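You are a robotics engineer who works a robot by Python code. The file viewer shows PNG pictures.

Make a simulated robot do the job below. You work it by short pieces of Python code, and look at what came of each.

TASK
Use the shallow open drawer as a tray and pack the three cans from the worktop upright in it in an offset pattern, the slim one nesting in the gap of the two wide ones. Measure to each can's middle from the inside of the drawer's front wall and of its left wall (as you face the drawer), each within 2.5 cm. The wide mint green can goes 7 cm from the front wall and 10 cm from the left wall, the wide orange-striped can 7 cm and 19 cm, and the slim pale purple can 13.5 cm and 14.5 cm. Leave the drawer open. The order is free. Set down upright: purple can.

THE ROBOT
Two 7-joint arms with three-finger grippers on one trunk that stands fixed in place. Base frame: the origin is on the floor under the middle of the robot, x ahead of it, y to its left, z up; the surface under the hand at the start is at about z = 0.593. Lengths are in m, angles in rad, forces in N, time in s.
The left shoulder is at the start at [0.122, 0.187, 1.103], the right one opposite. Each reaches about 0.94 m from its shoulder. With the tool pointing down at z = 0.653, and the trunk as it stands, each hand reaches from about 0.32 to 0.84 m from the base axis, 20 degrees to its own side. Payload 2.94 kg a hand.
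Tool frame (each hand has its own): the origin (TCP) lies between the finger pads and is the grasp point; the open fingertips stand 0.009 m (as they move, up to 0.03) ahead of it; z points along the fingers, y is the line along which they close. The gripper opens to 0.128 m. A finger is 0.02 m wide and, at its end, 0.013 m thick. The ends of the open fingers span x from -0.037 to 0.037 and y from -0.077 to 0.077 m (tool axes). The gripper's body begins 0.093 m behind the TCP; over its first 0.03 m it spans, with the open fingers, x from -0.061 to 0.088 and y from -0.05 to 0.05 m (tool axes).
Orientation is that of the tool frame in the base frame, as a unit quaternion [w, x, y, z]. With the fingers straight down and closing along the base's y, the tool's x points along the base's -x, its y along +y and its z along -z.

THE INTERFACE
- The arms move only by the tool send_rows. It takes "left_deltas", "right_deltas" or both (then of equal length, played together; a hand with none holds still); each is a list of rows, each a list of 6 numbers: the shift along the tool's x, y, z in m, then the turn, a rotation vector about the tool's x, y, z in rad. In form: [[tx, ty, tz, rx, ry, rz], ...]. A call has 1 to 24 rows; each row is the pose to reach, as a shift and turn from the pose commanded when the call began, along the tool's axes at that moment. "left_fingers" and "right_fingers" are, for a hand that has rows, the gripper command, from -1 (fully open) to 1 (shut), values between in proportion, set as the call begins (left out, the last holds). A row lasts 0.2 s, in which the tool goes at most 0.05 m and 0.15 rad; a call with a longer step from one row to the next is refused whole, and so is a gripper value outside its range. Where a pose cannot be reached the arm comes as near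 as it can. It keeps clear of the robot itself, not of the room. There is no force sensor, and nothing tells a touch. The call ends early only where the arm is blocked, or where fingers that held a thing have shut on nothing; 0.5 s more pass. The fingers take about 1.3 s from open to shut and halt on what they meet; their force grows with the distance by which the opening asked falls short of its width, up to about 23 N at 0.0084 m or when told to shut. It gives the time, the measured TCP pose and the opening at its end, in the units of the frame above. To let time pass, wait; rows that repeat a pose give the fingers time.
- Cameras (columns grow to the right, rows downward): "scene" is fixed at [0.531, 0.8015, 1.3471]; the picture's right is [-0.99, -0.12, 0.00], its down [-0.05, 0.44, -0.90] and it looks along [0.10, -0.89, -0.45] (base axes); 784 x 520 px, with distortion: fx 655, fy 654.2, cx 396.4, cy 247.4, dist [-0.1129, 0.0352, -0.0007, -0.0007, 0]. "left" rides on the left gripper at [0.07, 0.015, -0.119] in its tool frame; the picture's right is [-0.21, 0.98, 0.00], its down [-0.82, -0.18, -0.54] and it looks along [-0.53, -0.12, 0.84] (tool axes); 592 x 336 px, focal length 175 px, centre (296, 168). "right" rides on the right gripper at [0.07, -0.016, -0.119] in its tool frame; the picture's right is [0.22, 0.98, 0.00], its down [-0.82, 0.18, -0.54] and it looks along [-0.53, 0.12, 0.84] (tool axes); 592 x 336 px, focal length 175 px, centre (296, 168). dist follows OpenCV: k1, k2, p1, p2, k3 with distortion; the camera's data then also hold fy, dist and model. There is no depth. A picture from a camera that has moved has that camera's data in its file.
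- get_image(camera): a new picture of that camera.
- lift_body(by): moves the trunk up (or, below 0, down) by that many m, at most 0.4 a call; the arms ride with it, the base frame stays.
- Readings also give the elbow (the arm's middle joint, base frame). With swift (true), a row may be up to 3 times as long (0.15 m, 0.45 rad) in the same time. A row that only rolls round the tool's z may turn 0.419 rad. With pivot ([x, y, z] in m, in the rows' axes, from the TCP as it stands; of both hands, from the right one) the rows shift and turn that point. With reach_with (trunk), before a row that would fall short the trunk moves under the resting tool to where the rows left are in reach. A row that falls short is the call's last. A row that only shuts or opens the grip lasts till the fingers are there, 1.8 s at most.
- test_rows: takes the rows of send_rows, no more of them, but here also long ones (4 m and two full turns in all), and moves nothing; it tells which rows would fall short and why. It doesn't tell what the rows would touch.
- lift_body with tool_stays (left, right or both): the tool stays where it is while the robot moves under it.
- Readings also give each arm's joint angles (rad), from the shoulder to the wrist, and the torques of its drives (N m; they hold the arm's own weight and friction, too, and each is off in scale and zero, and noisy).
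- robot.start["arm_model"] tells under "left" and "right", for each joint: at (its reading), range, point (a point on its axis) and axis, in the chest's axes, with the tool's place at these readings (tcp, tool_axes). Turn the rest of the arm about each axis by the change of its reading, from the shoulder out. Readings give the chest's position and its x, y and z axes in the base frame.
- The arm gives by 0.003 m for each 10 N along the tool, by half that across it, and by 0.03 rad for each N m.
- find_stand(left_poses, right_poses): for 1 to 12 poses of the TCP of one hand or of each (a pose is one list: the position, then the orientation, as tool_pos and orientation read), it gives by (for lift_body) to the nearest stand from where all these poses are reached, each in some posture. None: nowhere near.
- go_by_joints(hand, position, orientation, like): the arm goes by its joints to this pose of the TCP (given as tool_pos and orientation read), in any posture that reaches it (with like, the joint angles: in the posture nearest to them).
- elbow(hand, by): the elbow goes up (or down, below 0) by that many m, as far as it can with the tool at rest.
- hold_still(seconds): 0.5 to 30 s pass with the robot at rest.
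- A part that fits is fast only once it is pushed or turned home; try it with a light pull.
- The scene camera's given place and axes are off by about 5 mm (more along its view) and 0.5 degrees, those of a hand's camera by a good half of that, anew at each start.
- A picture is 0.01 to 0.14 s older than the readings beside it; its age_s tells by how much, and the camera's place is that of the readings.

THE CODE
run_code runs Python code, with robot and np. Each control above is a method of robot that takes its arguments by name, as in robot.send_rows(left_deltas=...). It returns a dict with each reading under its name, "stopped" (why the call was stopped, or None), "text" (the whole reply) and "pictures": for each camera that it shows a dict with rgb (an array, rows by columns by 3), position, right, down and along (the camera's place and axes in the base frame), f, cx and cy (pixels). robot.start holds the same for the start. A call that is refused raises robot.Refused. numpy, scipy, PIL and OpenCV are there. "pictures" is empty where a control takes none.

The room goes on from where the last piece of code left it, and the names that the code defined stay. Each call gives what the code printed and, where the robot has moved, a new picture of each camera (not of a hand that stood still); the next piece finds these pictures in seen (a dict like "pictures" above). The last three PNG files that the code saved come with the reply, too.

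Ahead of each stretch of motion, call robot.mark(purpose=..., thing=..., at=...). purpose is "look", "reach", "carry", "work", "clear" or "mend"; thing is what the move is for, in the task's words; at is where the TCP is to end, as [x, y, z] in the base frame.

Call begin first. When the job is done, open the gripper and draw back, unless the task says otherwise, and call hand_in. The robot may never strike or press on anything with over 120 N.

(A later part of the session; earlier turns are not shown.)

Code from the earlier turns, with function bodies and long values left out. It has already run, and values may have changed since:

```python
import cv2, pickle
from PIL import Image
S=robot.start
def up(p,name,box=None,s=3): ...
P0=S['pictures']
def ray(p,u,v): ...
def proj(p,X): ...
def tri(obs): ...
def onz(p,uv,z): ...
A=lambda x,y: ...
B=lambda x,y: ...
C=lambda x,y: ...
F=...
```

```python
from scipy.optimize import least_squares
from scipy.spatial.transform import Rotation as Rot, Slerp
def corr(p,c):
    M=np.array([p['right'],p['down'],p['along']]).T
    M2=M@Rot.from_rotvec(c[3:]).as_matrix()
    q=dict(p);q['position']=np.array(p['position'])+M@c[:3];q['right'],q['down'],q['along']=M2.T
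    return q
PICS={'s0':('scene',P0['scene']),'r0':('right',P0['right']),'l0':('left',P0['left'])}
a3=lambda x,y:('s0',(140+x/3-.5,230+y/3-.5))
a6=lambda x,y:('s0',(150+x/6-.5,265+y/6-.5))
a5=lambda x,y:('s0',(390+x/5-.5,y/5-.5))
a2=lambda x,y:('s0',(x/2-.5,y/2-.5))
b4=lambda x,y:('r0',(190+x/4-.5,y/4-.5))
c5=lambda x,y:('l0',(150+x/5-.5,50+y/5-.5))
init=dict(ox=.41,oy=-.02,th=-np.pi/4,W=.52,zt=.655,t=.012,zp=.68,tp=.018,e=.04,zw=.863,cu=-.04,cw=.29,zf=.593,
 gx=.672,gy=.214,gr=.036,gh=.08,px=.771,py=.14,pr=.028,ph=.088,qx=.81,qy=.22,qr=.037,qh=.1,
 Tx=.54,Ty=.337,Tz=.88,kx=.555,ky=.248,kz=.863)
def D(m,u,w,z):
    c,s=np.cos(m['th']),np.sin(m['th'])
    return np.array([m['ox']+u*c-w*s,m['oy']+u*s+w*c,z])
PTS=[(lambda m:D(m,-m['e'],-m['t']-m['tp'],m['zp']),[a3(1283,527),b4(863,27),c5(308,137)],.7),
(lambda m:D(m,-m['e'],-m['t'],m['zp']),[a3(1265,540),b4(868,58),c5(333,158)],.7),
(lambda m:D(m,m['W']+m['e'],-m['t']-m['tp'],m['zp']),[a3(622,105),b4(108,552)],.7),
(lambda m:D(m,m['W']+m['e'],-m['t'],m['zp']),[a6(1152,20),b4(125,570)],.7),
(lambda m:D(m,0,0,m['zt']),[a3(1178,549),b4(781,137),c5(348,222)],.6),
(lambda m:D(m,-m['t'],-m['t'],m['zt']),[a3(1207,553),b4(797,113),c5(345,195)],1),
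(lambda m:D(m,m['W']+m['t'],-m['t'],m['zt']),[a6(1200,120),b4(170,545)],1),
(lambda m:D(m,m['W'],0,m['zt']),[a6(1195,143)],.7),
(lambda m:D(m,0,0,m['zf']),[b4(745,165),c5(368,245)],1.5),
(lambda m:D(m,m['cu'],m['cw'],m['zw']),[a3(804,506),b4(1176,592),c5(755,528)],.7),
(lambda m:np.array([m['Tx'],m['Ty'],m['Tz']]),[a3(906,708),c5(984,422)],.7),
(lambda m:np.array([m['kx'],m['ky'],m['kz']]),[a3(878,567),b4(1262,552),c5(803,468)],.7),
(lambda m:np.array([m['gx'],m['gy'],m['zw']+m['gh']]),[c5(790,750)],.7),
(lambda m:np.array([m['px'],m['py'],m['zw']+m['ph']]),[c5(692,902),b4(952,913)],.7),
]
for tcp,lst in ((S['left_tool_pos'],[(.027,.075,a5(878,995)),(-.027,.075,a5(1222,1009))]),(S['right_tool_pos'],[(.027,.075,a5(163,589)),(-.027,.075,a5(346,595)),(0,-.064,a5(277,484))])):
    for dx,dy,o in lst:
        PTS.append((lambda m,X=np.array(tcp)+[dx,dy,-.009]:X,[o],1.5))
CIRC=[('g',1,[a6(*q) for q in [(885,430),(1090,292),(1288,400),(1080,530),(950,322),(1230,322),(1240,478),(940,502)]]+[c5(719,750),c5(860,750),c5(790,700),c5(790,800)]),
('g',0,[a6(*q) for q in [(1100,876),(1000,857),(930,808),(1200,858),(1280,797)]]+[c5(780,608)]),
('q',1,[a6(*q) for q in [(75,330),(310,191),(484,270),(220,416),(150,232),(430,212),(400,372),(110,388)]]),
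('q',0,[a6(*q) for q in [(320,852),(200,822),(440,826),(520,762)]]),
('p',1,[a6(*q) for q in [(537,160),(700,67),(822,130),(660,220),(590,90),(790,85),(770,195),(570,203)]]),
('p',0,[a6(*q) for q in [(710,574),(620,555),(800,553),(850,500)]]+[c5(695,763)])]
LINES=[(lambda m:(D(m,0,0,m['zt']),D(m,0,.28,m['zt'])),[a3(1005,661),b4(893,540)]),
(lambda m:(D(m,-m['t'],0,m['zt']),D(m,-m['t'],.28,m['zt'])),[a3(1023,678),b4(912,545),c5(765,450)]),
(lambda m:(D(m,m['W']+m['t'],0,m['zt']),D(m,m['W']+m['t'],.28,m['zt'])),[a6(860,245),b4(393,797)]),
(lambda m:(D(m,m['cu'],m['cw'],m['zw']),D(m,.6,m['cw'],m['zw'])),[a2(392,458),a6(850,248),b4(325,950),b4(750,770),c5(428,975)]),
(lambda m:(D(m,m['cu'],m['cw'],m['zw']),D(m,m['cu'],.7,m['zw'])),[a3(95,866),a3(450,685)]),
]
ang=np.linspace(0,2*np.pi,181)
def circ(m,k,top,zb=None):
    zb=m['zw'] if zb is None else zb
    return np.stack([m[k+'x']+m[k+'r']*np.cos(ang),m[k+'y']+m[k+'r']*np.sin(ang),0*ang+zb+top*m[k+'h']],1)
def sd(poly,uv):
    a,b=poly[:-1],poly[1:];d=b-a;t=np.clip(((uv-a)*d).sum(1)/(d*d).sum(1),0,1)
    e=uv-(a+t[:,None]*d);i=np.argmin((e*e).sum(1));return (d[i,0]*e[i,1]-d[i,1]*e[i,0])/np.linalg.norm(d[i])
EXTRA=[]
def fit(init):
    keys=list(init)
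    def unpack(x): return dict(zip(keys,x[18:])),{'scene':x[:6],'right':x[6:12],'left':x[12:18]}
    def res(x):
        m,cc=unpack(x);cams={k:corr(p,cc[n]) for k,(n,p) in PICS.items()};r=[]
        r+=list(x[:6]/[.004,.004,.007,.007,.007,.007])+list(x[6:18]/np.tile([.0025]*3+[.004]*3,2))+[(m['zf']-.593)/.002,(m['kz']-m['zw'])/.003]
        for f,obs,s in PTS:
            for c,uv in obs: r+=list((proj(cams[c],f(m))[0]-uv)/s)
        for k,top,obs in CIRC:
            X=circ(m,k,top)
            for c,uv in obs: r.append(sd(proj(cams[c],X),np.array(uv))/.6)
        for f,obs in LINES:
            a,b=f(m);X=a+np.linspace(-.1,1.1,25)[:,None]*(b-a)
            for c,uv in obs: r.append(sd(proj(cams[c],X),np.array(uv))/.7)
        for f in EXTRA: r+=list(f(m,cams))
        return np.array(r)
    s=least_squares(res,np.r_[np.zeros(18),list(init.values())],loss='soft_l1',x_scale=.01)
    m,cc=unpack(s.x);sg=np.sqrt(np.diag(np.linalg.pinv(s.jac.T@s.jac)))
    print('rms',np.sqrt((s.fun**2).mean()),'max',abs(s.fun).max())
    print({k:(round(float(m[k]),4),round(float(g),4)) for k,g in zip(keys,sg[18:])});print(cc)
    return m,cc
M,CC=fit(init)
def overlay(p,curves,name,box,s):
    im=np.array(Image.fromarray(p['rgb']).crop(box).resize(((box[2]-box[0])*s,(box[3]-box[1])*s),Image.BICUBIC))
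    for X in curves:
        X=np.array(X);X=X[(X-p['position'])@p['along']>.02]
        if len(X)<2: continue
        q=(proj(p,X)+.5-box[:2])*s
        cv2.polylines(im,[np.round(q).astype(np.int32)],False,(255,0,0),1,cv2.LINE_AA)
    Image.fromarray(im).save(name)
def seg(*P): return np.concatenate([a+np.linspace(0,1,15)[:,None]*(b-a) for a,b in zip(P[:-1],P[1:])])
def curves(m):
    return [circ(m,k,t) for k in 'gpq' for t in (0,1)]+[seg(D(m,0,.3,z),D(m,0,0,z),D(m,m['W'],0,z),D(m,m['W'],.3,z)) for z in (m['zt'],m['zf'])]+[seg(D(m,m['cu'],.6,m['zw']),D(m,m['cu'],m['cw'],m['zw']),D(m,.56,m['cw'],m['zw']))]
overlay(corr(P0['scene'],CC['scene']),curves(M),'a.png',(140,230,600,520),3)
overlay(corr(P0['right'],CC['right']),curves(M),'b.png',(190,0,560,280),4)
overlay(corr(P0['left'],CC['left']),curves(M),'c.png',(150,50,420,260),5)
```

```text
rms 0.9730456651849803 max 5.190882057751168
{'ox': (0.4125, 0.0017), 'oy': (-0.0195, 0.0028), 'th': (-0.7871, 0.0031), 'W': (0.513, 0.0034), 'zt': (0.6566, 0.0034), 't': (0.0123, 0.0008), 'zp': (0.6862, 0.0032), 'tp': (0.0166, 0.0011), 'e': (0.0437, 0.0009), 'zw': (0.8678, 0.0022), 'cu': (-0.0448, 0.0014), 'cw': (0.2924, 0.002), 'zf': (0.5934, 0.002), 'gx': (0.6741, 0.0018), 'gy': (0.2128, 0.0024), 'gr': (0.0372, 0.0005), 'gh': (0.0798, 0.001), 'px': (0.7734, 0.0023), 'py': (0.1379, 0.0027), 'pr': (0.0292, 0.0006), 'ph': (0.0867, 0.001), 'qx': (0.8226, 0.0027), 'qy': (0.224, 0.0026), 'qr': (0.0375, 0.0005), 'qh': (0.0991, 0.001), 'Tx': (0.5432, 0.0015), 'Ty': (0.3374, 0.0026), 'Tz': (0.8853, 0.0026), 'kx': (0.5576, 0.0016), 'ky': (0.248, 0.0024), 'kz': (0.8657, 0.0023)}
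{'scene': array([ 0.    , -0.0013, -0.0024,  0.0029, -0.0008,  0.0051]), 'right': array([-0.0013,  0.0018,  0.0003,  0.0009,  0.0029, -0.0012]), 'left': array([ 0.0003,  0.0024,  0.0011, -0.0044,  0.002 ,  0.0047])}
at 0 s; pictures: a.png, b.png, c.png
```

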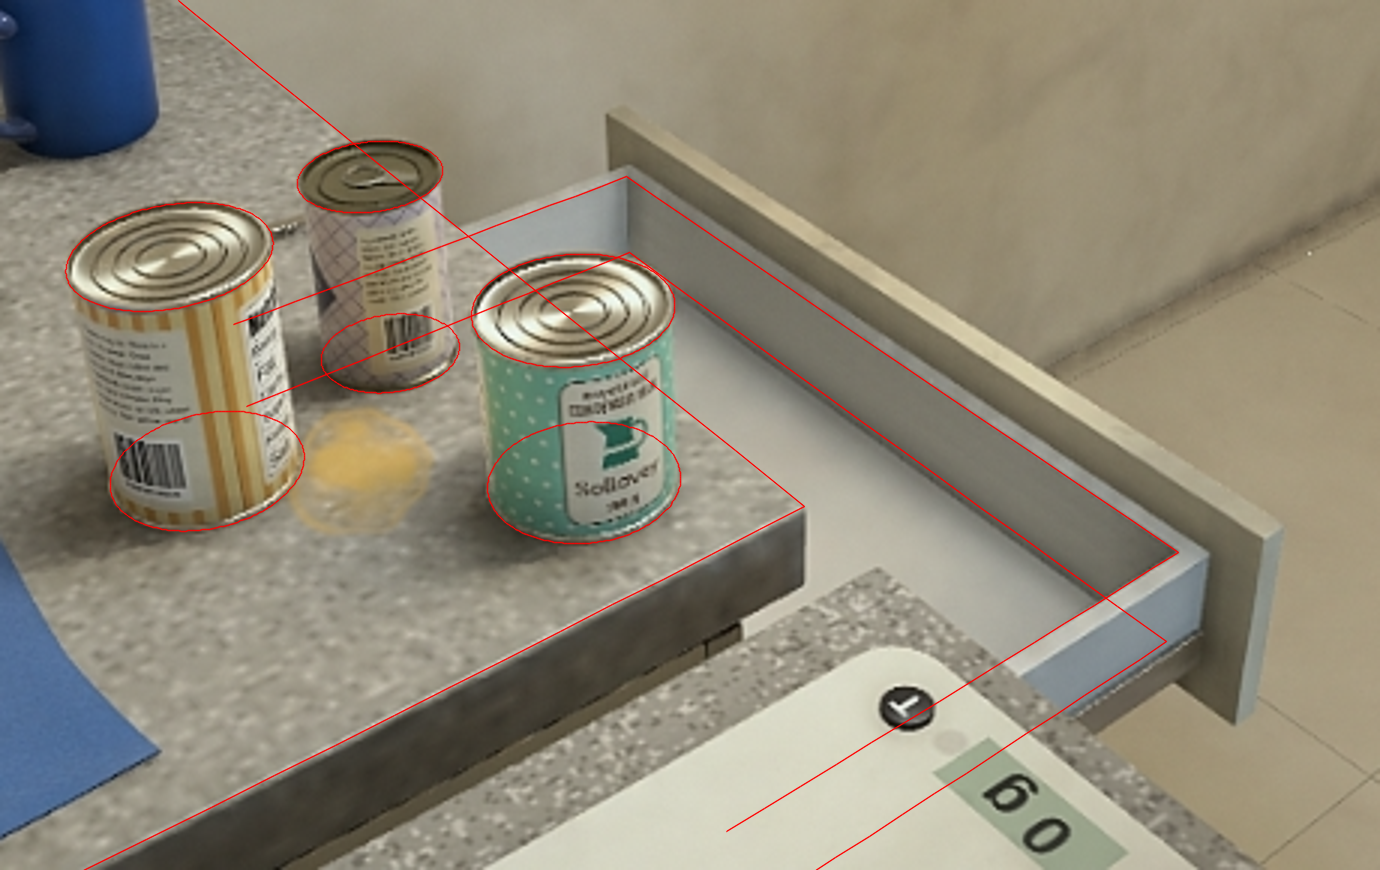

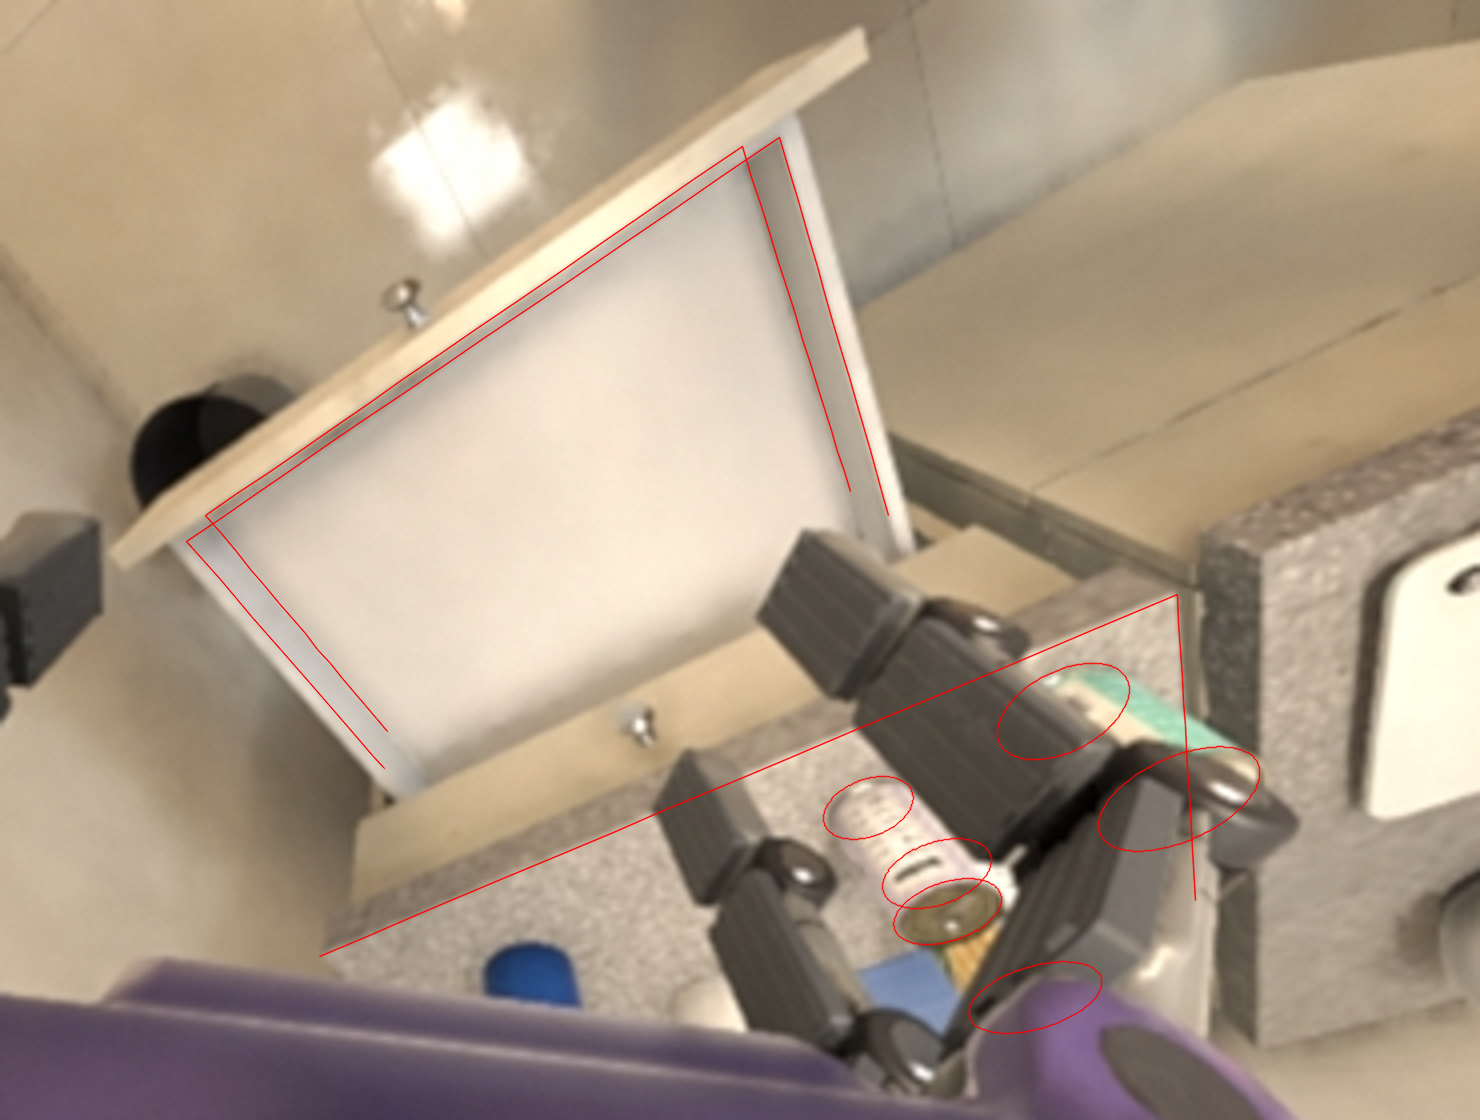

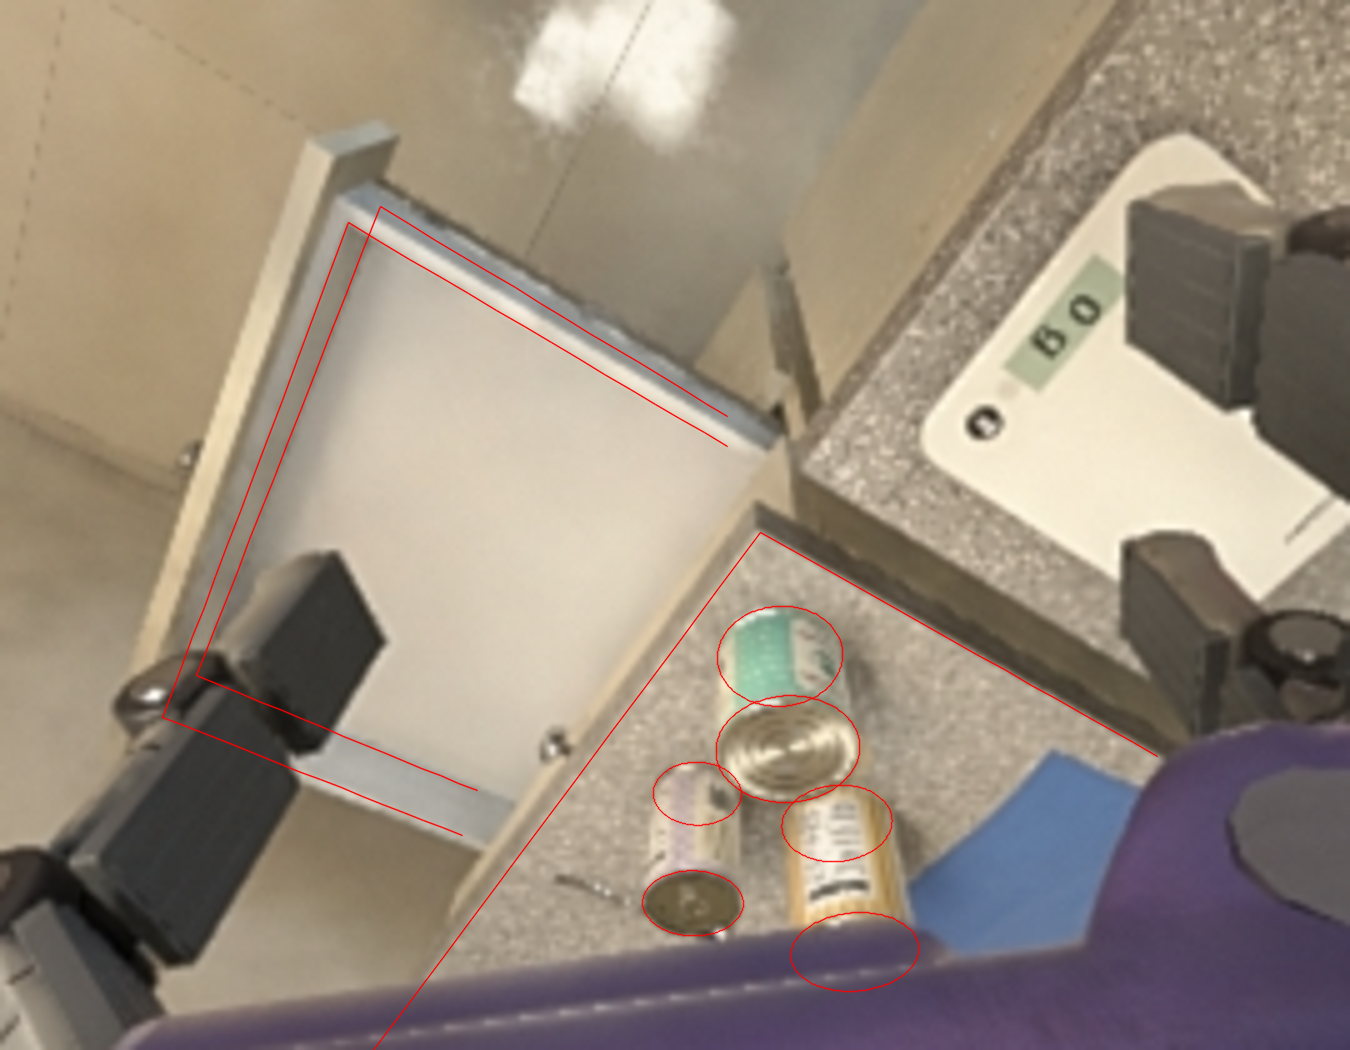

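```python
del PTS[8]
LINES.append((lambda m:(D(m,0,0,m['zf']),D(m,m['W'],0,m['zf'])),[a3(1085,607),a3(880,460),a6(1290,380)]))
M,CC=fit(init)
TG={'g':(.10,.07),'q':(.19,.07),'p':(.145,.135)}
TGT={k:D(M,*v,M['zf']) for k,v in TG.items()};print(TGT)
def fpts(gap,th=.018):
    P=[]
    for x0,s in((-.027,1),(.027,1),(0,-1)):
        for x in np.linspace(x0-.011,x0+.011,6):
            for y in np.linspace(gap/2-.008,gap/2+th,6): P.append((x,s*y))
    return np.array(P)
def clear(c,ydeg,gap,others,wall=False):
    a=np.radians(ydeg);Y=np.array([np.cos(a),np.sin(a)]);X=np.array([-Y[1],Y[0]])
    P=c[:2]-.002*Y+fpts(gap)@np.array([X,Y])
    d=[np.linalg.norm(P-o[:2],axis=1).min()-r for o,r in others]
    if wall: d.append(((P-[M['ox'],M['oy']])@[-np.sin(M['th']),np.cos(M['th'])]).min())
    return np.round(np.array(d)*1000).astype(int)
W_={k:np.array([M[k+'x'],M[k+'y']]) for k in 'gpq'}
o=lambda ks:[(TGT[k],M[k+'r']) for k in ks]; w=lambda ks:[(W_[k],M[k+'r']) for k in ks]
print('ydir | place q last | place g last | place p after g | p after q | pick p(q) | pick q(p,g) | pick g(p,q) | pick p(g)')
for y in range(60,420,10):
    print(y,clear(TGT['q'],y,.084,o('gp'),1),clear(TGT['g'],y,.084,o('qp'),1),clear(TGT['p'],y,.07,o('g')),clear(TGT['p'],y,.07,o('q')),'|',clear(W_['p'],y,.085,w('q')),clear(W_['q'],y,.1,w('pg')),clear(W_['g'],y,.1,w('pq')),clear(W_['p'],y,.085,w('g')))
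sc=corr(P0['scene'],CC['scene'])
print('white mug',onz(sc,(110,330),M['zw']),'blue mug',onz(sc,(165,270),M['zw']),'kettle',onz(sc,(25,350),M['zw']))
```

```text
rms 0.9394328152982252 max 3.060614626196496
{'ox': (0.4126, 0.0017), 'oy': (-0.0159, 0.003), 'th': (-0.7857, 0.0032), 'W': (0.5068, 0.0037), 'zt': (0.6641, 0.0036), 't': (0.0122, 0.0008), 'zp': (0.6932, 0.0033), 'tp': (0.0165, 0.0011), 'e': (0.0429, 0.0009), 'zw': (0.872, 0.0024), 'cu': (-0.0446, 0.0014), 'cw': (0.2894, 0.002), 'zf': (0.5874, 0.0048), 'gx': (0.6711, 0.0019), 'gy': (0.2145, 0.0026), 'gr': (0.0368, 0.0005), 'gh': (0.0788, 0.001), 'px': (0.7693, 0.0024), 'py': (0.1407, 0.0029), 'pr': (0.0289, 0.0006), 'ph': (0.0856, 0.001), 'qx': (0.8176, 0.0029), 'qy': (0.2261, 0.0029), 'qr': (0.0371, 0.0005), 'qh': (0.0977, 0.001), 'Tx': (0.5416, 0.0015), 'Ty': (0.3371, 0.0027), 'Tz': (0.889, 0.0027), 'kx': (0.5558, 0.0016), 'ky': (0.2492, 0.0027), 'kz': (0.8703, 0.0026)}
{'scene': array([ 0.0019, -0.0008,  0.0034,  0.0047, -0.0012,  0.0026]), 'right': array([ 0.0013,  0.0019,  0.001 ,  0.0002,  0.0089, -0.0001]), 'left': array([ 0.0011,  0.0023,  0.0015, -0.0045,  0.0023,  0.0022])}
{'g': array([ 0.5328, -0.0371,  0.5874]), 'q': array([ 0.5965, -0.1008,  0.5874]), 'p': array([ 0.6106, -0.023 ,  0.5874])}
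ydir | place q last | place g last | place p after g | p after q | pick p(q) | pick q(p,g) | pick g(p,q) | pick p(g)
60 [ 13 -12   7] [37 -7  7] [13] [-12] | [5] [-1 74] [71 48] [49]
70 [ 7 -9  9] [34  1  9] [20] [-14] | [1] [-2 86] [78 59] [43]
80 [-1 -3 13] [26  8 13] [26] [-13] | [-3] [ 2 93] [70 67] [35]
90 [-11  -9  18] [16 15 18] [19] [-14] | [-8] [11 83] [58 75] [25]
100 [-16 -13  25] [ 5 23 25] [12] [-12] | [-7] [23 75] [47 84] [19]
110 [-13 -19  34] [-4 31 34] [5] [-5] | [0] [35 67] [36 93] [16]
120 [ -8 -16  42] [-9 35 42] [0] [3] | [9] [45 58] [28 85] [19]
130 [-4 -6 35] [-9 29 35] [-6] [13] | [17] [52 47] [23 73] [24]
140 [-4  2 27] [-9 21 27] [-14] [21] | [23] [53 39] [24 61] [28]
150 [-8  8 18] [-9 11 18] [-21] [26] | [31] [44 34] [23 51] [27]
160 [-13  15  11] [-4  1 11] [-19] [18] | [39] [34 35] [25 44] [22]
170 [-16  23   6] [ 5 -9  6] [-14] [11] | [45] [26 39] [31 40] [17]
180 [-11  32   2] [ 16 -13   2] [-10] [4] | [37] [19 44] [40 39] [17]
190 [-1 35  1] [ 26 -12   1] [-5] [-1] | [28] [ 9 43] [51 39] [21]
200 [ 7 28  1] [ 34 -13   1] [-10] [-7] | [17] [-2 39] [63 40] [29]
210 [13 20  4] [37 -9  4] [-13] [-15] | [8] [-7 34] [73 44] [38]
220 [20 11  9] [28  0  9] [-19] [-21] | [0] [-3 35] [77 52] [45]
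230 [28  0  9] [20 11  9] [-21] [-19] | [-2] [ 2 40] [68 62] [52]
240 [37 -9  4] [13 20  4] [-14] [-14] | [-1] [ 7 48] [59 74] [60]
250 [ 34 -13   1] [ 6 28  1] [-6] [-10] | [-2] [ 2 59] [51 86] [68]
260 [ 26 -12   1] [-1 35  1] [-1] [-5] | [0] [-2 67] [43 92] [62]
270 [ 16 -13   2] [-11  32   2] [4] [-10] | [7] [-7 75] [32 83] [51]
280 [ 5 -8  6] [-16  23   6] [11] [-14] | [16] [-3 84] [23 74] [41]
290 [-3  1 11] [-13  15  11] [19] [-20] | [26] [ 8 94] [18 66] [32]
300 [-9 11 18] [-8  8 18] [26] [-21] | [36] [18 85] [19 58] [26]
310 [-9 21 27] [-4  2 27] [21] [-14] | [44] [25 73] [25 47] [23]
320 [-9 29 35] [-4 -6 35] [13] [-6] | [40] [34 62] [29 39] [23]
330 [-9 35 42] [ -8 -16  42] [4] [-1] | [32] [43 52] [27 34] [23]
340 [-3 31 34] [-14 -18  34] [-5] [5] | [24] [52 44] [23 34] [24]
350 [ 6 23 25] [-16 -13  25] [-12] [11] | [17] [53 40] [18 39] [28]
360 [16 15 18] [-11  -9  18] [-14] [19] | [10] [45 40] [19 43] [35]
370 [26  7 13] [-1 -3 13] [-13] [26] | [1] [36 40] [26 43] [45]
380 [34  1  9] [ 7 -9  9] [-14] [20] | [-7] [24 40] [36 38] [55]
390 [37 -7  7] [ 13 -12   7] [-12] [12] | [-9] [13 45] [46 34] [65]
400 [ 28 -16   7] [ 20 -18   7] [-5] [3] | [-4] [ 3 53] [54 34] [65]
410 [ 20 -18   7] [ 28 -16   7] [3] [-6] | [1] [-2 63] [62 39] [56]
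white mug [0.993  0.1308 0.872 ] blue mug [ 0.9915 -0.0402  0.872 ] kettle [1.0815 0.1901 0.872 ]
at 0 s; pictures: none, as the robot has not moved
```

```python
def Rdown(ydeg):
    a=np.radians(ydeg);Y=np.array([np.cos(a),np.sin(a),0]);Z=np.array([0,0,-1.]);return Rot.from_matrix(np.array([np.cross(Y,Z),Y,Z]).T)
def quat(R): x,y,z,w=R.as_quat();return [float(w),float(x),float(y),float(z)]
def Rq(q): return Rot.from_quat([q[1],q[2],q[3],q[0]])
def pose(p,y): return [float(v) for v in p]+quat(Rdown(y))
poses=[pose([.82,.225,.952],135),pose([.82,.225,1.03],135),pose([.80,.21,1.08],135),pose([.771,.139,.94],150),pose([.673,.213,.935],100),pose([.5965,-.1008,.677],130),pose([.611,-.023,.665],150),pose([.533,-.037,.657],90)]
print(robot.find_stand(left_poses=poses))
for p in poses: print(p[:3],robot.find_stand(left_poses=[p])['text'],'|',robot.find_stand(right_poses=[p])['text'])
def rel(p0,R0,p,R): return [float(v) for v in np.r_[R0.inv().apply(np.array(p)-p0),(R0.inv()*R).as_rotvec()]]
p0=np.array(S['left_tool_pos']);R0=Rq(S['left_orientation'])
print(robot.test_rows(left_deltas=[rel(p0,R0,p[:3],Rq(p[3:])) for p in (poses[1],poses[0],poses[2],pose([.64,0.02,1.06],130),pose([.6,-.08,.82],130),poses[5])])['text'])
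im=P0['scene']['rgb'][270:470,330:570].astype(float)
im=np.clip((im-70)*2.2,0,255).astype(np.uint8)
Image.fromarray(im).resize((1440,1200),Image.BICUBIC).save('a.png')
im=P0['right']['rgb'][10:210,210:430].astype(float)
im=np.clip((im-130)*2.3,0,255).astype(np.uint8)
Image.fromarray(im).resize((1320,1200),Image.BICUBIC).save('b.png')
```

```text
{'stopped': None, 'text': 'by: None', 'by': None, 'pictures': {}}
[0.82, 0.225, 0.952] by: None | by: None
[0.82, 0.225, 1.03] by: None | by: None
[0.8, 0.21, 1.08] by: None | by: None
[0.771, 0.139, 0.94] by: 0.0 | by: None
[0.673, 0.213, 0.935] by: 0.0 | by: None
[0.5965, -0.1008, 0.677] by: -0.1 | by: 0.0
[0.611, -0.023, 0.665] by: -0.1 | by: 0.0
[0.533, -0.037, 0.657] by: 0.0 | by: 0.0
left hand would fall short: row 1, 2, 3, 6 (row 1: the arm would meet the robot's body; short by 0.082 m and 0.157 rad; another posture of the arm reaches the last pose; with reach_with the robot looks for a place from which the rows are in reach)
at 0 s; pictures: scene, a.png, b.png
```

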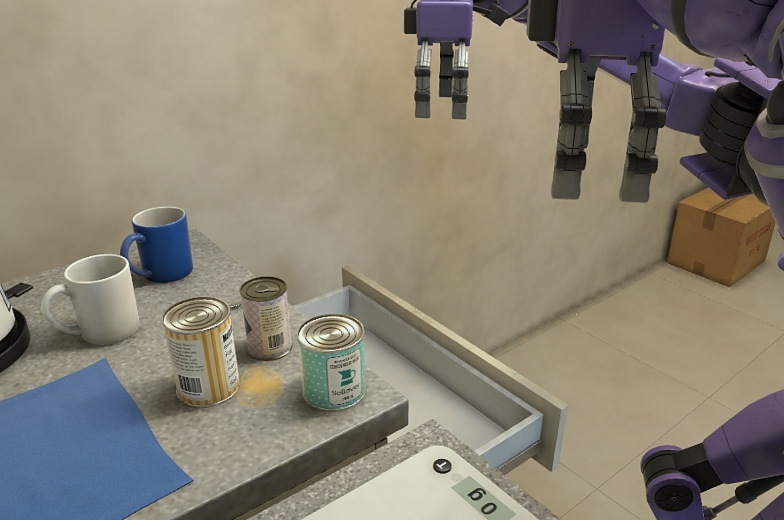

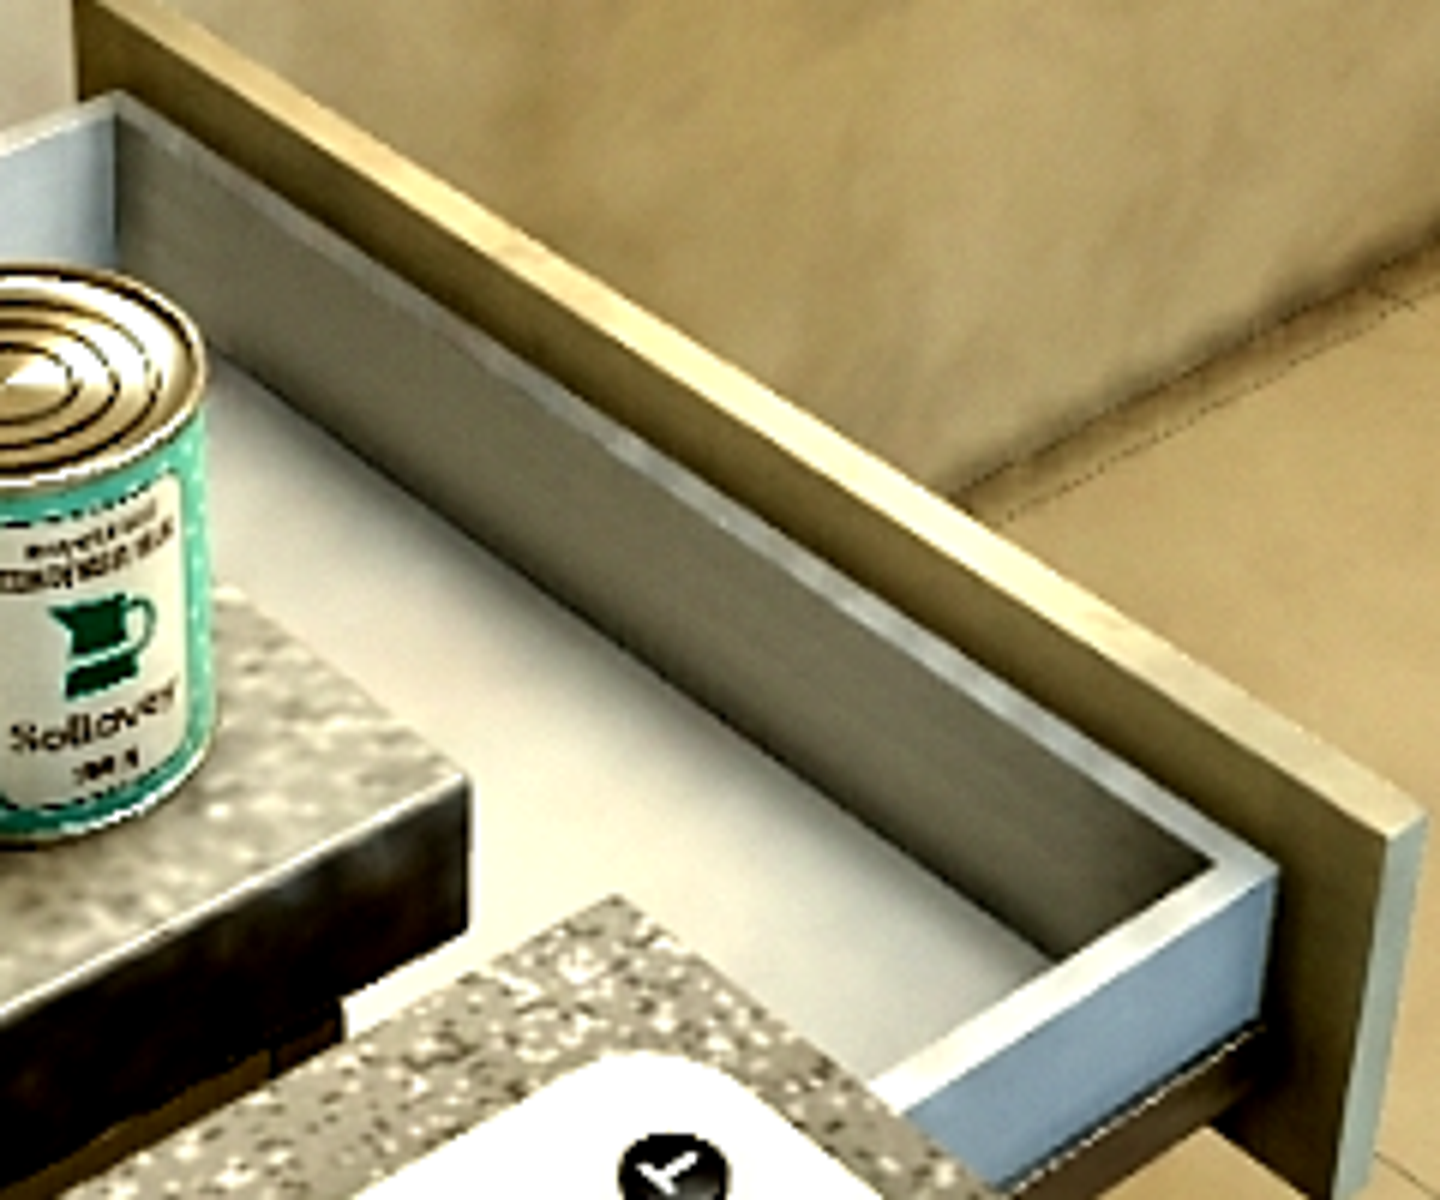

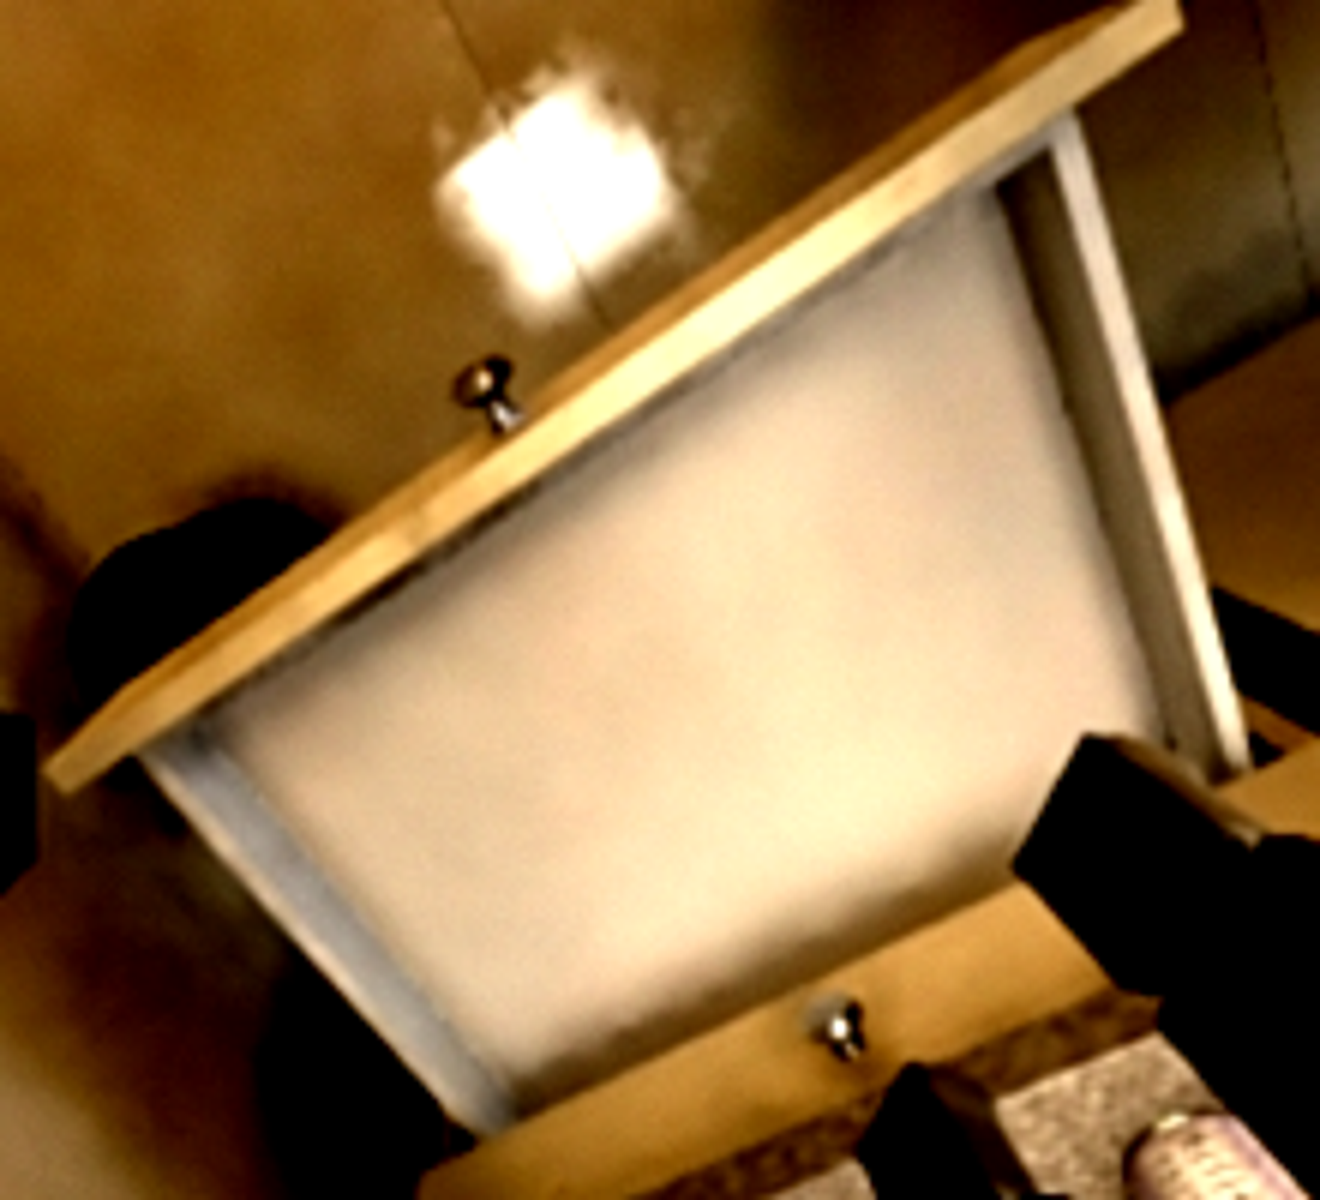

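```python
AM=S['arm_model']
def chest(s): return np.array(s['chest position']),np.array(s['chest axes']).T
def fk(q,hand='left',s=S):
    a=AM[hand];R=np.eye(3);t=np.zeros(3);pts=[]
    for i in range(7):
        p=np.array(a['point'][i]);ax=np.array(a['axis'][i]);ax=ax/np.linalg.norm(ax)
        pts.append(R@p+t)
        Ri=Rot.from_rotvec(ax*(q[i]-a['at'][i])).as_matrix()
        t=t+R@(p-Ri@p);R=R@Ri
    c,Rc=chest(s)
    return c+Rc@(R@np.array(a['tcp'])+t),Rot.from_matrix(Rc@R@np.array(a['tool_axes']).T),c+np.array(pts)@Rc.T
p,R,pts=fk(S['left_joint angles']);print(p,quat(R));print(pts)
def ik(p,R,q0,hand='left',s=S):
    rg=np.array(AM[hand]['range']);q0=np.clip(q0,rg[:,0]+1e-3,rg[:,1]-1e-3)
    def r(q):
        a,b,_=fk(q,hand,s);return np.r_[a-p,.3*(b*R.inv()).as_rotvec(),.002*(q-q0)]
    z=least_squares(r,q0,bounds=(rg[:,0],rg[:,1]));return z.x,np.linalg.norm(z.fun[:6])
def Rt(ydeg,tilt=0):  # tilt>0: fingers lean away from the camera side (forward)
    return Rdown(ydeg)*Rot.from_rotvec([0,-np.radians(tilt),0])
print(Rt(90,20).as_matrix()[:,2])
q0=np.array(S['left_joint angles'])
for y in (90,110,130):
  for t in (0,8,15,22):
    out=[]
    for P in ([.82,.225,1.02],[.82,.225,.952]):
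        q,e=ik(np.array(P),Rt(y,t),q0);out.append((np.round(q,2),round(e,4)))
    R=Rt(y,t)
    print(y,t,out,robot.test_rows(left_deltas=[rel(p0,R0,P,R) for P in ([.7,.225,1.06],[.81,.225,1.02],[.82,.225,.952])])['text'])
for z in (.8,.95,1.05):
    print(z,[(x,robot.find_stand(left_poses=[pose([x,.225,z],135)])['by']) for x in (.76,.78,.79,.80,.81,.82,.84)])
```

```text
[0.428  0.2368 1.1642] [-0.00023153677311904758, -0.0005502750694899081, 0.9999993527846589, 0.0009685134660403834]
[[0.0923 0.1254 1.0769]
 [0.1229 0.1864 1.1029]
 [0.1619 0.2818 1.1388]
 [0.2723 0.4893 1.2421]
 [0.3345 0.421  1.3051]
 [0.4281 0.2364 1.4021]
 [0.4281 0.2365 1.3472]]
[ 0.342  -0.     -0.9397]
90 0 [(array([ 2.34,  0.74, -1.36,  0.35, -1.54,  1.78, -3.  ]), np.float64(0.0115)), (array([ 2.26,  0.73, -1.42,  0.37, -1.47,  1.69, -3.  ]), np.float64(0.0021))] left hand would fall short: row 2, 3 (row 2: the arm would meet the robot's body; short by 0.067 m and 0.0 rad; another posture of the arm reaches the last pose; with reach_with the robot looks for a place from which the rows are in reach)
90 8 [(array([ 2.37,  0.9 , -1.54,  0.67, -1.37,  1.6 , -2.85]), np.float64(0.0001)), (array([ 2.27,  0.94, -1.54,  0.8 , -1.39,  1.49, -2.79]), np.float64(0.0001))] left hand would fall short: row 2, 3 (row 2: the arm would meet the robot's body; short by 0.03 m and 0.0 rad; another posture of the arm reaches the last pose; with reach_with the robot looks for a place from which the rows are in reach)
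90 15 [(array([ 2.36,  1.03, -1.52,  0.94, -1.44,  1.47, -2.71]), np.float64(0.0001)), (array([ 2.26,  1.05, -1.52,  1.03, -1.47,  1.36, -2.66]), np.float64(0.0))] left hand would fall short: row 3 (row 3: the arm would meet the robot's body; short by 0.068 m and 0.0 rad; another posture of the arm reaches the last pose; with reach_with the robot looks for a place from which the rows are in reach)
90 22 [(array([ 2.34,  1.13, -1.5 ,  1.14, -1.52,  1.35, -2.6 ]), np.float64(0.0)), (array([ 2.24,  1.14, -1.51,  1.21, -1.56,  1.24, -2.55]), np.float64(0.0))] every row is in reach
110 0 [(array([ 2.38,  0.66, -1.6 ,  0.19, -1.32,  1.76, -2.75]), np.float64(0.0092)), (array([ 2.29,  0.7 , -1.6 ,  0.3 , -1.31,  1.67, -2.69]), np.float64(0.0006))] left hand would fall short: row 2, 3 (row 2: the arm would meet the robot's body; short by 0.069 m and 0.0 rad; another posture of the arm reaches the last pose; with reach_with the robot looks for a place from which the rows are in reach)
110 8 [(array([ 2.39,  0.88, -1.58,  0.65, -1.39,  1.61, -2.5 ]), np.float64(0.0001)), (array([ 2.29,  0.92, -1.57,  0.79, -1.41,  1.51, -2.43]), np.float64(0.0001))] left hand would fall short: row 2, 3 (row 2: the arm would meet the robot's body; short by 0.03 m and 0.0 rad; another posture of the arm reaches the last pose; with reach_with the robot looks for a place from which the rows are in reach)
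110 15 [(array([ 2.39,  0.99, -1.56,  0.92, -1.48,  1.51, -2.35]), np.float64(0.0001)), (array([ 2.29,  1.01, -1.57,  1.01, -1.51,  1.4 , -2.29]), np.float64(0.0))] left hand would fall short: row 2 (row 2: the arm would meet the robot's body; short by 0.01 m and 0.0 rad; another posture of the arm reaches the last pose; with reach_with the robot looks for a place from which the rows are in reach)
110 22 [(array([ 2.38,  1.07, -1.56,  1.11, -1.59,  1.42, -2.23]), np.float64(0.0)), (array([ 2.28,  1.08, -1.57,  1.18, -1.63,  1.32, -2.16]), np.float64(0.0))] every row is in reach
130 0 [(array([ 2.38,  0.66, -1.61,  0.19, -1.32,  1.76, -2.4 ]), np.float64(0.0092)), (array([ 2.29,  0.7 , -1.6 ,  0.3 , -1.31,  1.67, -2.35]), np.float64(0.0005))] left hand would fall short: row 2, 3 (row 2: the arm would meet the robot's body; short by 0.069 m and 0.0 rad; another posture of the arm reaches the last pose; with reach_with the robot looks for a place from which the rows are in reach)
130 8 [(array([ 2.4 ,  0.83, -1.61,  0.59, -1.39,  1.64, -2.18]), np.float64(0.0001)), (array([ 2.3 ,  0.88, -1.6 ,  0.73, -1.41,  1.54, -2.1 ]), np.float64(0.0001))] left hand would fall short: row 2, 3 (row 2: the arm would meet the robot's body; short by 0.039 m and 0.0 rad; another posture of the arm reaches the last pose; with reach_with the robot looks for a place from which the rows are in reach)
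130 15 [(array([ 2.41,  0.92, -1.61,  0.83, -1.5 ,  1.57, -2.03]), np.float64(0.0001)), (array([ 2.31,  0.95, -1.61,  0.93, -1.52,  1.47, -1.96]), np.float64(0.0))] left hand would fall short: row 2, 3 (row 2: the arm would meet the robot's body; short by 0.03 m and 0.0 rad; another posture of the arm reaches the last pose; with reach_with the robot looks for a place from which the rows are in reach)
130 22 [(array([ 2.41,  0.97, -1.62,  1.01, -1.61,  1.52, -1.91]), np.float64(0.0)), (array([ 2.31,  0.99, -1.62,  1.09, -1.65,  1.43, -1.83]), np.float64(0.0))] left hand would fall short: row 3 (row 3: the arm would meet the robot's body; short by 0.023 m and 0.0 rad; another posture of the arm reaches the last pose; with reach_with the robot looks for a place from which the rows are in reach)
0.8 [(0.76, -0.2), (0.78, -0.2), (0.79, -0.2), (0.8, -0.2), (0.81, -0.2), (0.82, -0.2), (0.84, None)]
0.95 [(0.76, 0.0), (0.78, 0.0), (0.79, None), (0.8, None), (0.81, None), (0.82, None), (0.84, None)]
1.05 [(0.76, 0.0), (0.78, None), (0.79, None), (0.8, None), (0.81, None), (0.82, None), (0.84, None)]
at 0 s; pictures: scene
```

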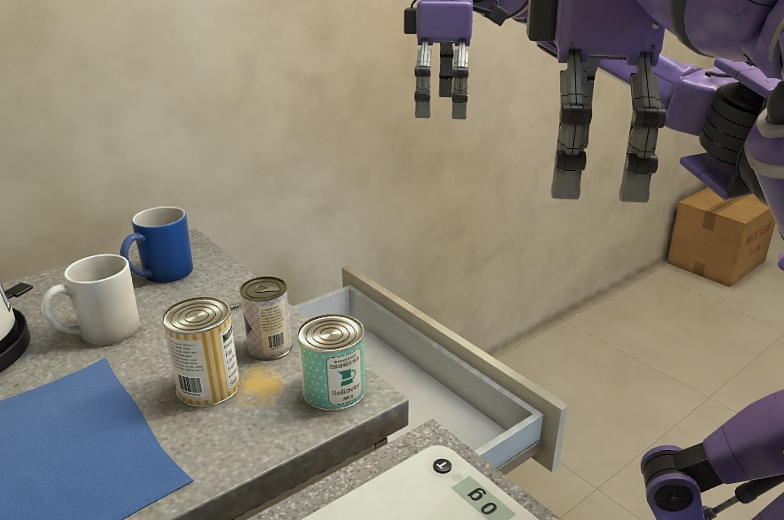

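```python
def tst(wps,p0=p0,R0=R0,**k):
    t=robot.test_rows(left_deltas=[rel(p0,R0,P,R) for P,R in wps],**k)['text']
    return t.replace('left hand would fall short','SHORT').replace('; with reach_with the robot looks for a place from which the rows are in reach','')
def info(P,R):
    q,e=ik(np.array(P),R,np.array([2.1,1.2,-1.3,1.4,-1.3,1.4,-2.]));return np.round(q,2),np.round(fk(q)[2][3],2)
for name,P in (('q',[.5965,-.1008,.675]),('p',[.611,-.023,.662]),('g',[.533,-.037,.655])):
  for y in (90,120,150):
    for t in (0,15,25,32):
        R=Rt(y,t)
        print(name,y,t,*info(P,R),tst([([.6,.2,1.03],R),([.56,.05,.98],R),([P[0],P[1],.79],R),(P,R)]))
for name,P in (('p pick',[.771,.139,.94]),('g pick',[.673,.213,.935])):
  for y in (90,120,150):
    for t in (0,15,25,32):
        R=Rt(y,t)
        print(name,y,t,*info(P,R),tst([([.6,.2,1.08],R),([P[0],P[1],1.01],R),(P,R)]))
```

```text
0.12 1.01] SHORT: row 3, 4 (row 3: the arm would meet the other arm; short by 0.144 m and 0.0 rad; another posture of the arm reaches the last pose)
q 150 32 [ 2.02  0.24 -1.69  1.22 -1.96  1.64 -0.58] [0.47 0.09 1.01] SHORT: row 3, 4 (row 3: the arm would meet the other arm; short by 0.165 m and 0.0 rad; another posture of the arm reaches the last pose)
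p 90 0 [ 1.91  0.7  -1.56  1.46 -1.71  1.23 -1.91] [0.48 0.26 1.02] SHORT: row 4 (row 4: the arm would meet the robot's body; short by 0.117 m and 0.0 rad; another posture of the arm reaches the last pose)
p 90 15 [ 1.86  0.75 -1.56  1.68 -2.09  1.21 -1.64] [0.47 0.28 1.01] SHORT: row 4 (row 4: the arm would meet the robot's body; short by 0.043 m and 0.0 rad; another posture of the arm reaches the last pose)
p 90 25 [ 1.8   0.75 -1.55  1.79 -2.36  1.27 -1.49] [0.46 0.29 0.99] SHORT: row 4 (row 4: the arm would meet the robot's body; short by 0.074 m and 0.0 rad; another posture of the arm reaches the last pose)
p 90 32 [ 1.76  0.75 -1.55  1.84 -2.54  1.32 -1.41] [0.46 0.29 0.97] SHORT: row 4 (row 4: the arm would meet the robot's body; short by 0.095 m and 0.0 rad; another posture of the arm reaches the last pose)
p 120 0 [ 1.9   0.7  -1.54  1.46 -1.72  1.24 -1.39] [0.47 0.26 1.01] SHORT: row 4 (row 4: the arm would meet the robot's body; short by 0.128 m and 0.0 rad; another posture of the arm reaches the last pose)
p 120 15 [ 1.88  0.66 -1.55  1.6  -2.04  1.35 -1.15] [0.47 0.25 1.  ] SHORT: row 4 (row 4: the arm would meet the robot's body; short by 0.052 m and 0.0 rad; another posture of the arm reaches the last pose)
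p 120 25 [ 1.87  0.62 -1.58  1.65 -2.23  1.46 -1.02] [0.47 0.24 0.99] SHORT: row 4 (row 4: the arm would meet the robot's body; short by 0.043 m and 0.0 rad; another posture of the arm reaches the last pose)
p 120 32 [ 1.86  0.58 -1.61  1.66 -2.35  1.54 -0.95] [0.47 0.23 0.99] SHORT: row 4 (row 4: the arm would meet the robot's body; short by 0.052 m and 0.0 rad; another posture of the arm reaches the last pose)
p 150 0 [ 1.88  0.7  -1.51  1.46 -1.74  1.26 -0.87] [0.47 0.27 1.01] SHORT: row 3, 4 (row 3: the arm would meet the robot's body; short by 0.009 m and 0.0 rad; another posture of the arm reaches the last pose)
p 150 15 [ 1.91  0.59 -1.56  1.46 -1.93  1.44 -0.71] [0.48 0.22 1.01] SHORT: row 4 (row 4: the arm would meet the robot's body; short by 0.085 m and 0.0 rad; another posture of the arm reaches the last pose)
p 150 25 [ 1.93  0.5  -1.61  1.43 -2.02  1.56 -0.63] [0.48 0.19 1.  ] SHORT: row 4 (row 4: the arm would meet the robot's body; short by 0.084 m and 0.0 rad; another posture of the arm reaches the last pose)
p 150 32 [ 1.94  0.44 -1.66  1.39 -2.06  1.63 -0.59] [0.48 0.17 1.  ] SHORT: row 4 (row 4: the arm would meet the robot's body; short by 0.095 m and 0.0 rad; another posture of the arm reaches the last pose)
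g 90 0 [ 1.87  0.72 -1.57  1.71 -1.83  1.25 -1.67] [0.47 0.27 1.01] SHORT: row 4 (row 4: the arm would meet the robot's body; short by 0.067 m and 0.0 rad; another posture of the arm reaches the last pose)
g 90 15 [ 1.8   0.73 -1.55  1.89 -2.21  1.33 -1.44] [0.46 0.28 0.99] SHORT: row 4 (row 4: the arm would meet the robot's body; short by 0.056 m and 0.0 rad; another posture of the arm reaches the last pose)
g 90 25 [ 1.75  0.72 -1.57  1.97 -2.46  1.41 -1.32] [0.46 0.29 0.97] SHORT: row 4 (row 4: the arm would meet the robot's body; short by 0.078 m and 0.0 rad; another posture of the arm reaches the last pose)
g 90 32 [ 1.72  0.7  -1.59  2.01 -2.62  1.48 -1.26] [0.45 0.28 0.95] SHORT: row 4 (row 4: the arm would meet the robot's body; short by 0.089 m and 0.0 rad; another posture of the arm reaches the last pose)
g 120 0 [ 1.84  0.72 -1.52  1.71 -1.85  1.28 -1.16] [0.47 0.28 1.  ] SHORT: row 4 (row 4: the arm would meet the robot's body; short by 0.064 m and 0.0 rad; another posture of the arm reaches the last pose)
g 120 15 [ 1.82  0.65 -1.54  1.81 -2.14  1.46 -0.95] [0.47 0.26 0.98] SHORT: row 4 (row 4: the arm would meet the robot's body; short by 0.044 m and 0.0 rad; another posture of the arm reaches the last pose)
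g 120 25 [ 1.81  0.59 -1.58  1.83 -2.3   1.59 -0.85] [0.47 0.23 0.97] SHORT: row 4 (row 4: the arm would meet the robot's body; short by 0.033 m and 0.0 rad; another posture of the arm reaches the last pose)
g 120 32 [ 1.81  0.53 -1.62  1.83 -2.39  1.68 -0.79] [0.47 0.22 0.96] SHORT: row 4 (row 4: the arm would meet the robot's body; short by 0.044 m and 0.0 rad; another posture of the arm reaches the last pose)
g 150 0 [ 1.8   0.72 -1.47  1.71 -1.87  1.32 -0.65] [0.46 0.28 0.99] SHORT: row 4 (row 4: the arm would meet the robot's body; short by 0.079 m and 0.0 rad; another posture of the arm reaches the last pose)
g 150 15 [ 1.84  0.59 -1.53  1.69 -2.01  1.53 -0.5 ] [0.47 0.23 0.98] SHORT: row 4 (row 4: the arm would meet the robot's body; short by 0.046 m and 0.0 rad; another posture of the arm reaches the last pose)
g 150 25 [ 1.87  0.49 -1.6   1.64 -2.06  1.66 -0.44] [0.47 0.19 0.98] SHORT: row 4 (row 4: the arm would meet the robot's body; short by 0.046 m and 0.0 rad; another posture of the arm reaches the last pose)
g 150 32 [ 1.89  0.42 -1.64  1.59 -2.09  1.74 -0.4 ] [0.47 0.17 0.98] SHORT: row 4 (row 4: the arm would meet the robot's body; short by 0.056 m and 0.0 rad; another posture of the arm reaches the last pose)
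p pick 90 0 [ 2.24  0.87 -1.42  0.94 -1.42  1.64 -2.58] [0.47 0.29 1.15] SHORT: row 2 (row 2: the arm would meet the robot's body; short by 0.035 m and 0.0 rad; another posture of the arm reaches the last pose)
p pick 90 15 [ 2.21  1.05 -1.41  1.32 -1.58  1.41 -2.36] [0.45 0.35 1.16] every row is in reach
p pick 90 25 [ 2.19  1.13 -1.41  1.52 -1.75  1.29 -2.21] [0.43 0.38 1.15] every row is in reach
p pick 90 32 [ 2.16  1.17 -1.4   1.64 -1.89  1.22 -2.1 ] [0.42 0.39 1.15] every row is in reach
p pick 120 0 [ 2.24  0.87 -1.43  0.94 -1.41  1.63 -2.06] [0.47 0.29 1.15] SHORT: row 2 (row 2: the arm would meet the robot's body; short by 0.025 m and 0.0 rad; another posture of the arm reaches the last pose)
p pick 120 15 [ 2.26  0.97 -1.47  1.26 -1.62  1.51 -1.83] [0.46 0.32 1.16] every row is in reach
p pick 120 25 [ 2.25  1.01 -1.48  1.43 -1.8   1.48 -1.68] [0.45 0.33 1.16] every row is in reach
p pick 120 32 [ 2.24  1.02 -1.49  1.52 -1.94  1.48 -1.58] [0.45 0.34 1.16] every row is in reach
p pick 150 0 [ 2.25  0.87 -1.45  0.94 -1.4   1.62 -1.53] [0.47 0.29 1.15] SHORT: row 2 (row 2: the arm would meet the robot's body; short by 0.047 m and 0.0 rad; another posture of the arm reaches the last pose)
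p pick 150 15 [ 2.29  0.87 -1.52  1.11 -1.6   1.62 -1.37] [0.47 0.29 1.17] every row is in reach
p pick 150 25 [ 2.3   0.85 -1.56  1.2  -1.74  1.65 -1.27] [0.47 0.28 1.17] every row is in reach
p pick 150 32 [ 2.31  0.83 -1.59  1.24 -1.83  1.68 -1.21] [0.47 0.27 1.17] every row is in reach
g pick 90 0 [ 2.15  1.26 -1.36  1.51 -1.4   1.61 -2.4 ] [0.4  0.42 1.16] every row is in reach
g pick 90 15 [ 2.12  1.39 -1.35  1.77 -1.59  1.41 -2.25] [0.37 0.45 1.16] every row is in reach
g pick 90 25 [ 2.09  1.46 -1.33  1.93 -1.76  1.29 -2.13] [0.35 0.47 1.16] every row is in reach
g pick 90 32 [ 2.05  1.5  -1.32  2.02 -1.9   1.22 -2.04] [0.34 0.48 1.15] every row is in reach
g pick 120 0 [ 2.17  1.26 -1.38  1.51 -1.39  1.6  -1.88] [0.4  0.42 1.16] every row is in reach
g pick 120 15 [ 2.17  1.31 -1.39  1.74 -1.64  1.53 -1.7 ] [0.39 0.43 1.16] every row is in reach
g pick 120 25 [ 2.15  1.33 -1.39  1.88 -1.83  1.53 -1.57] [0.39 0.43 1.16] every row is in reach
g pick 120 32 [ 2.13  1.33 -1.39  1.96 -1.97  1.55 -1.48] [0.39 0.44 1.15] every row is in reach
g pick 150 0 [ 2.18  1.26 -1.41  1.51 -1.38  1.59 -1.36] [0.4  0.42 1.16] every row is in reach
g pick 150 15 [ 2.21  1.23 -1.44  1.65 -1.61  1.64 -1.2 ] [0.41 0.4  1.17] every row is in reach
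g pick 150 25 [ 2.22  1.19 -1.46  1.72 -1.76  1.71 -1.1 ] [0.42 0.39 1.17] every row is in reach
g pick 150 32 [ 2.22  1.16 -1.48  1.76 -1.87  1.77 -1.04] [0.43 0.39 1.16] every row is in reach
at 0 s; pictures: scene
```

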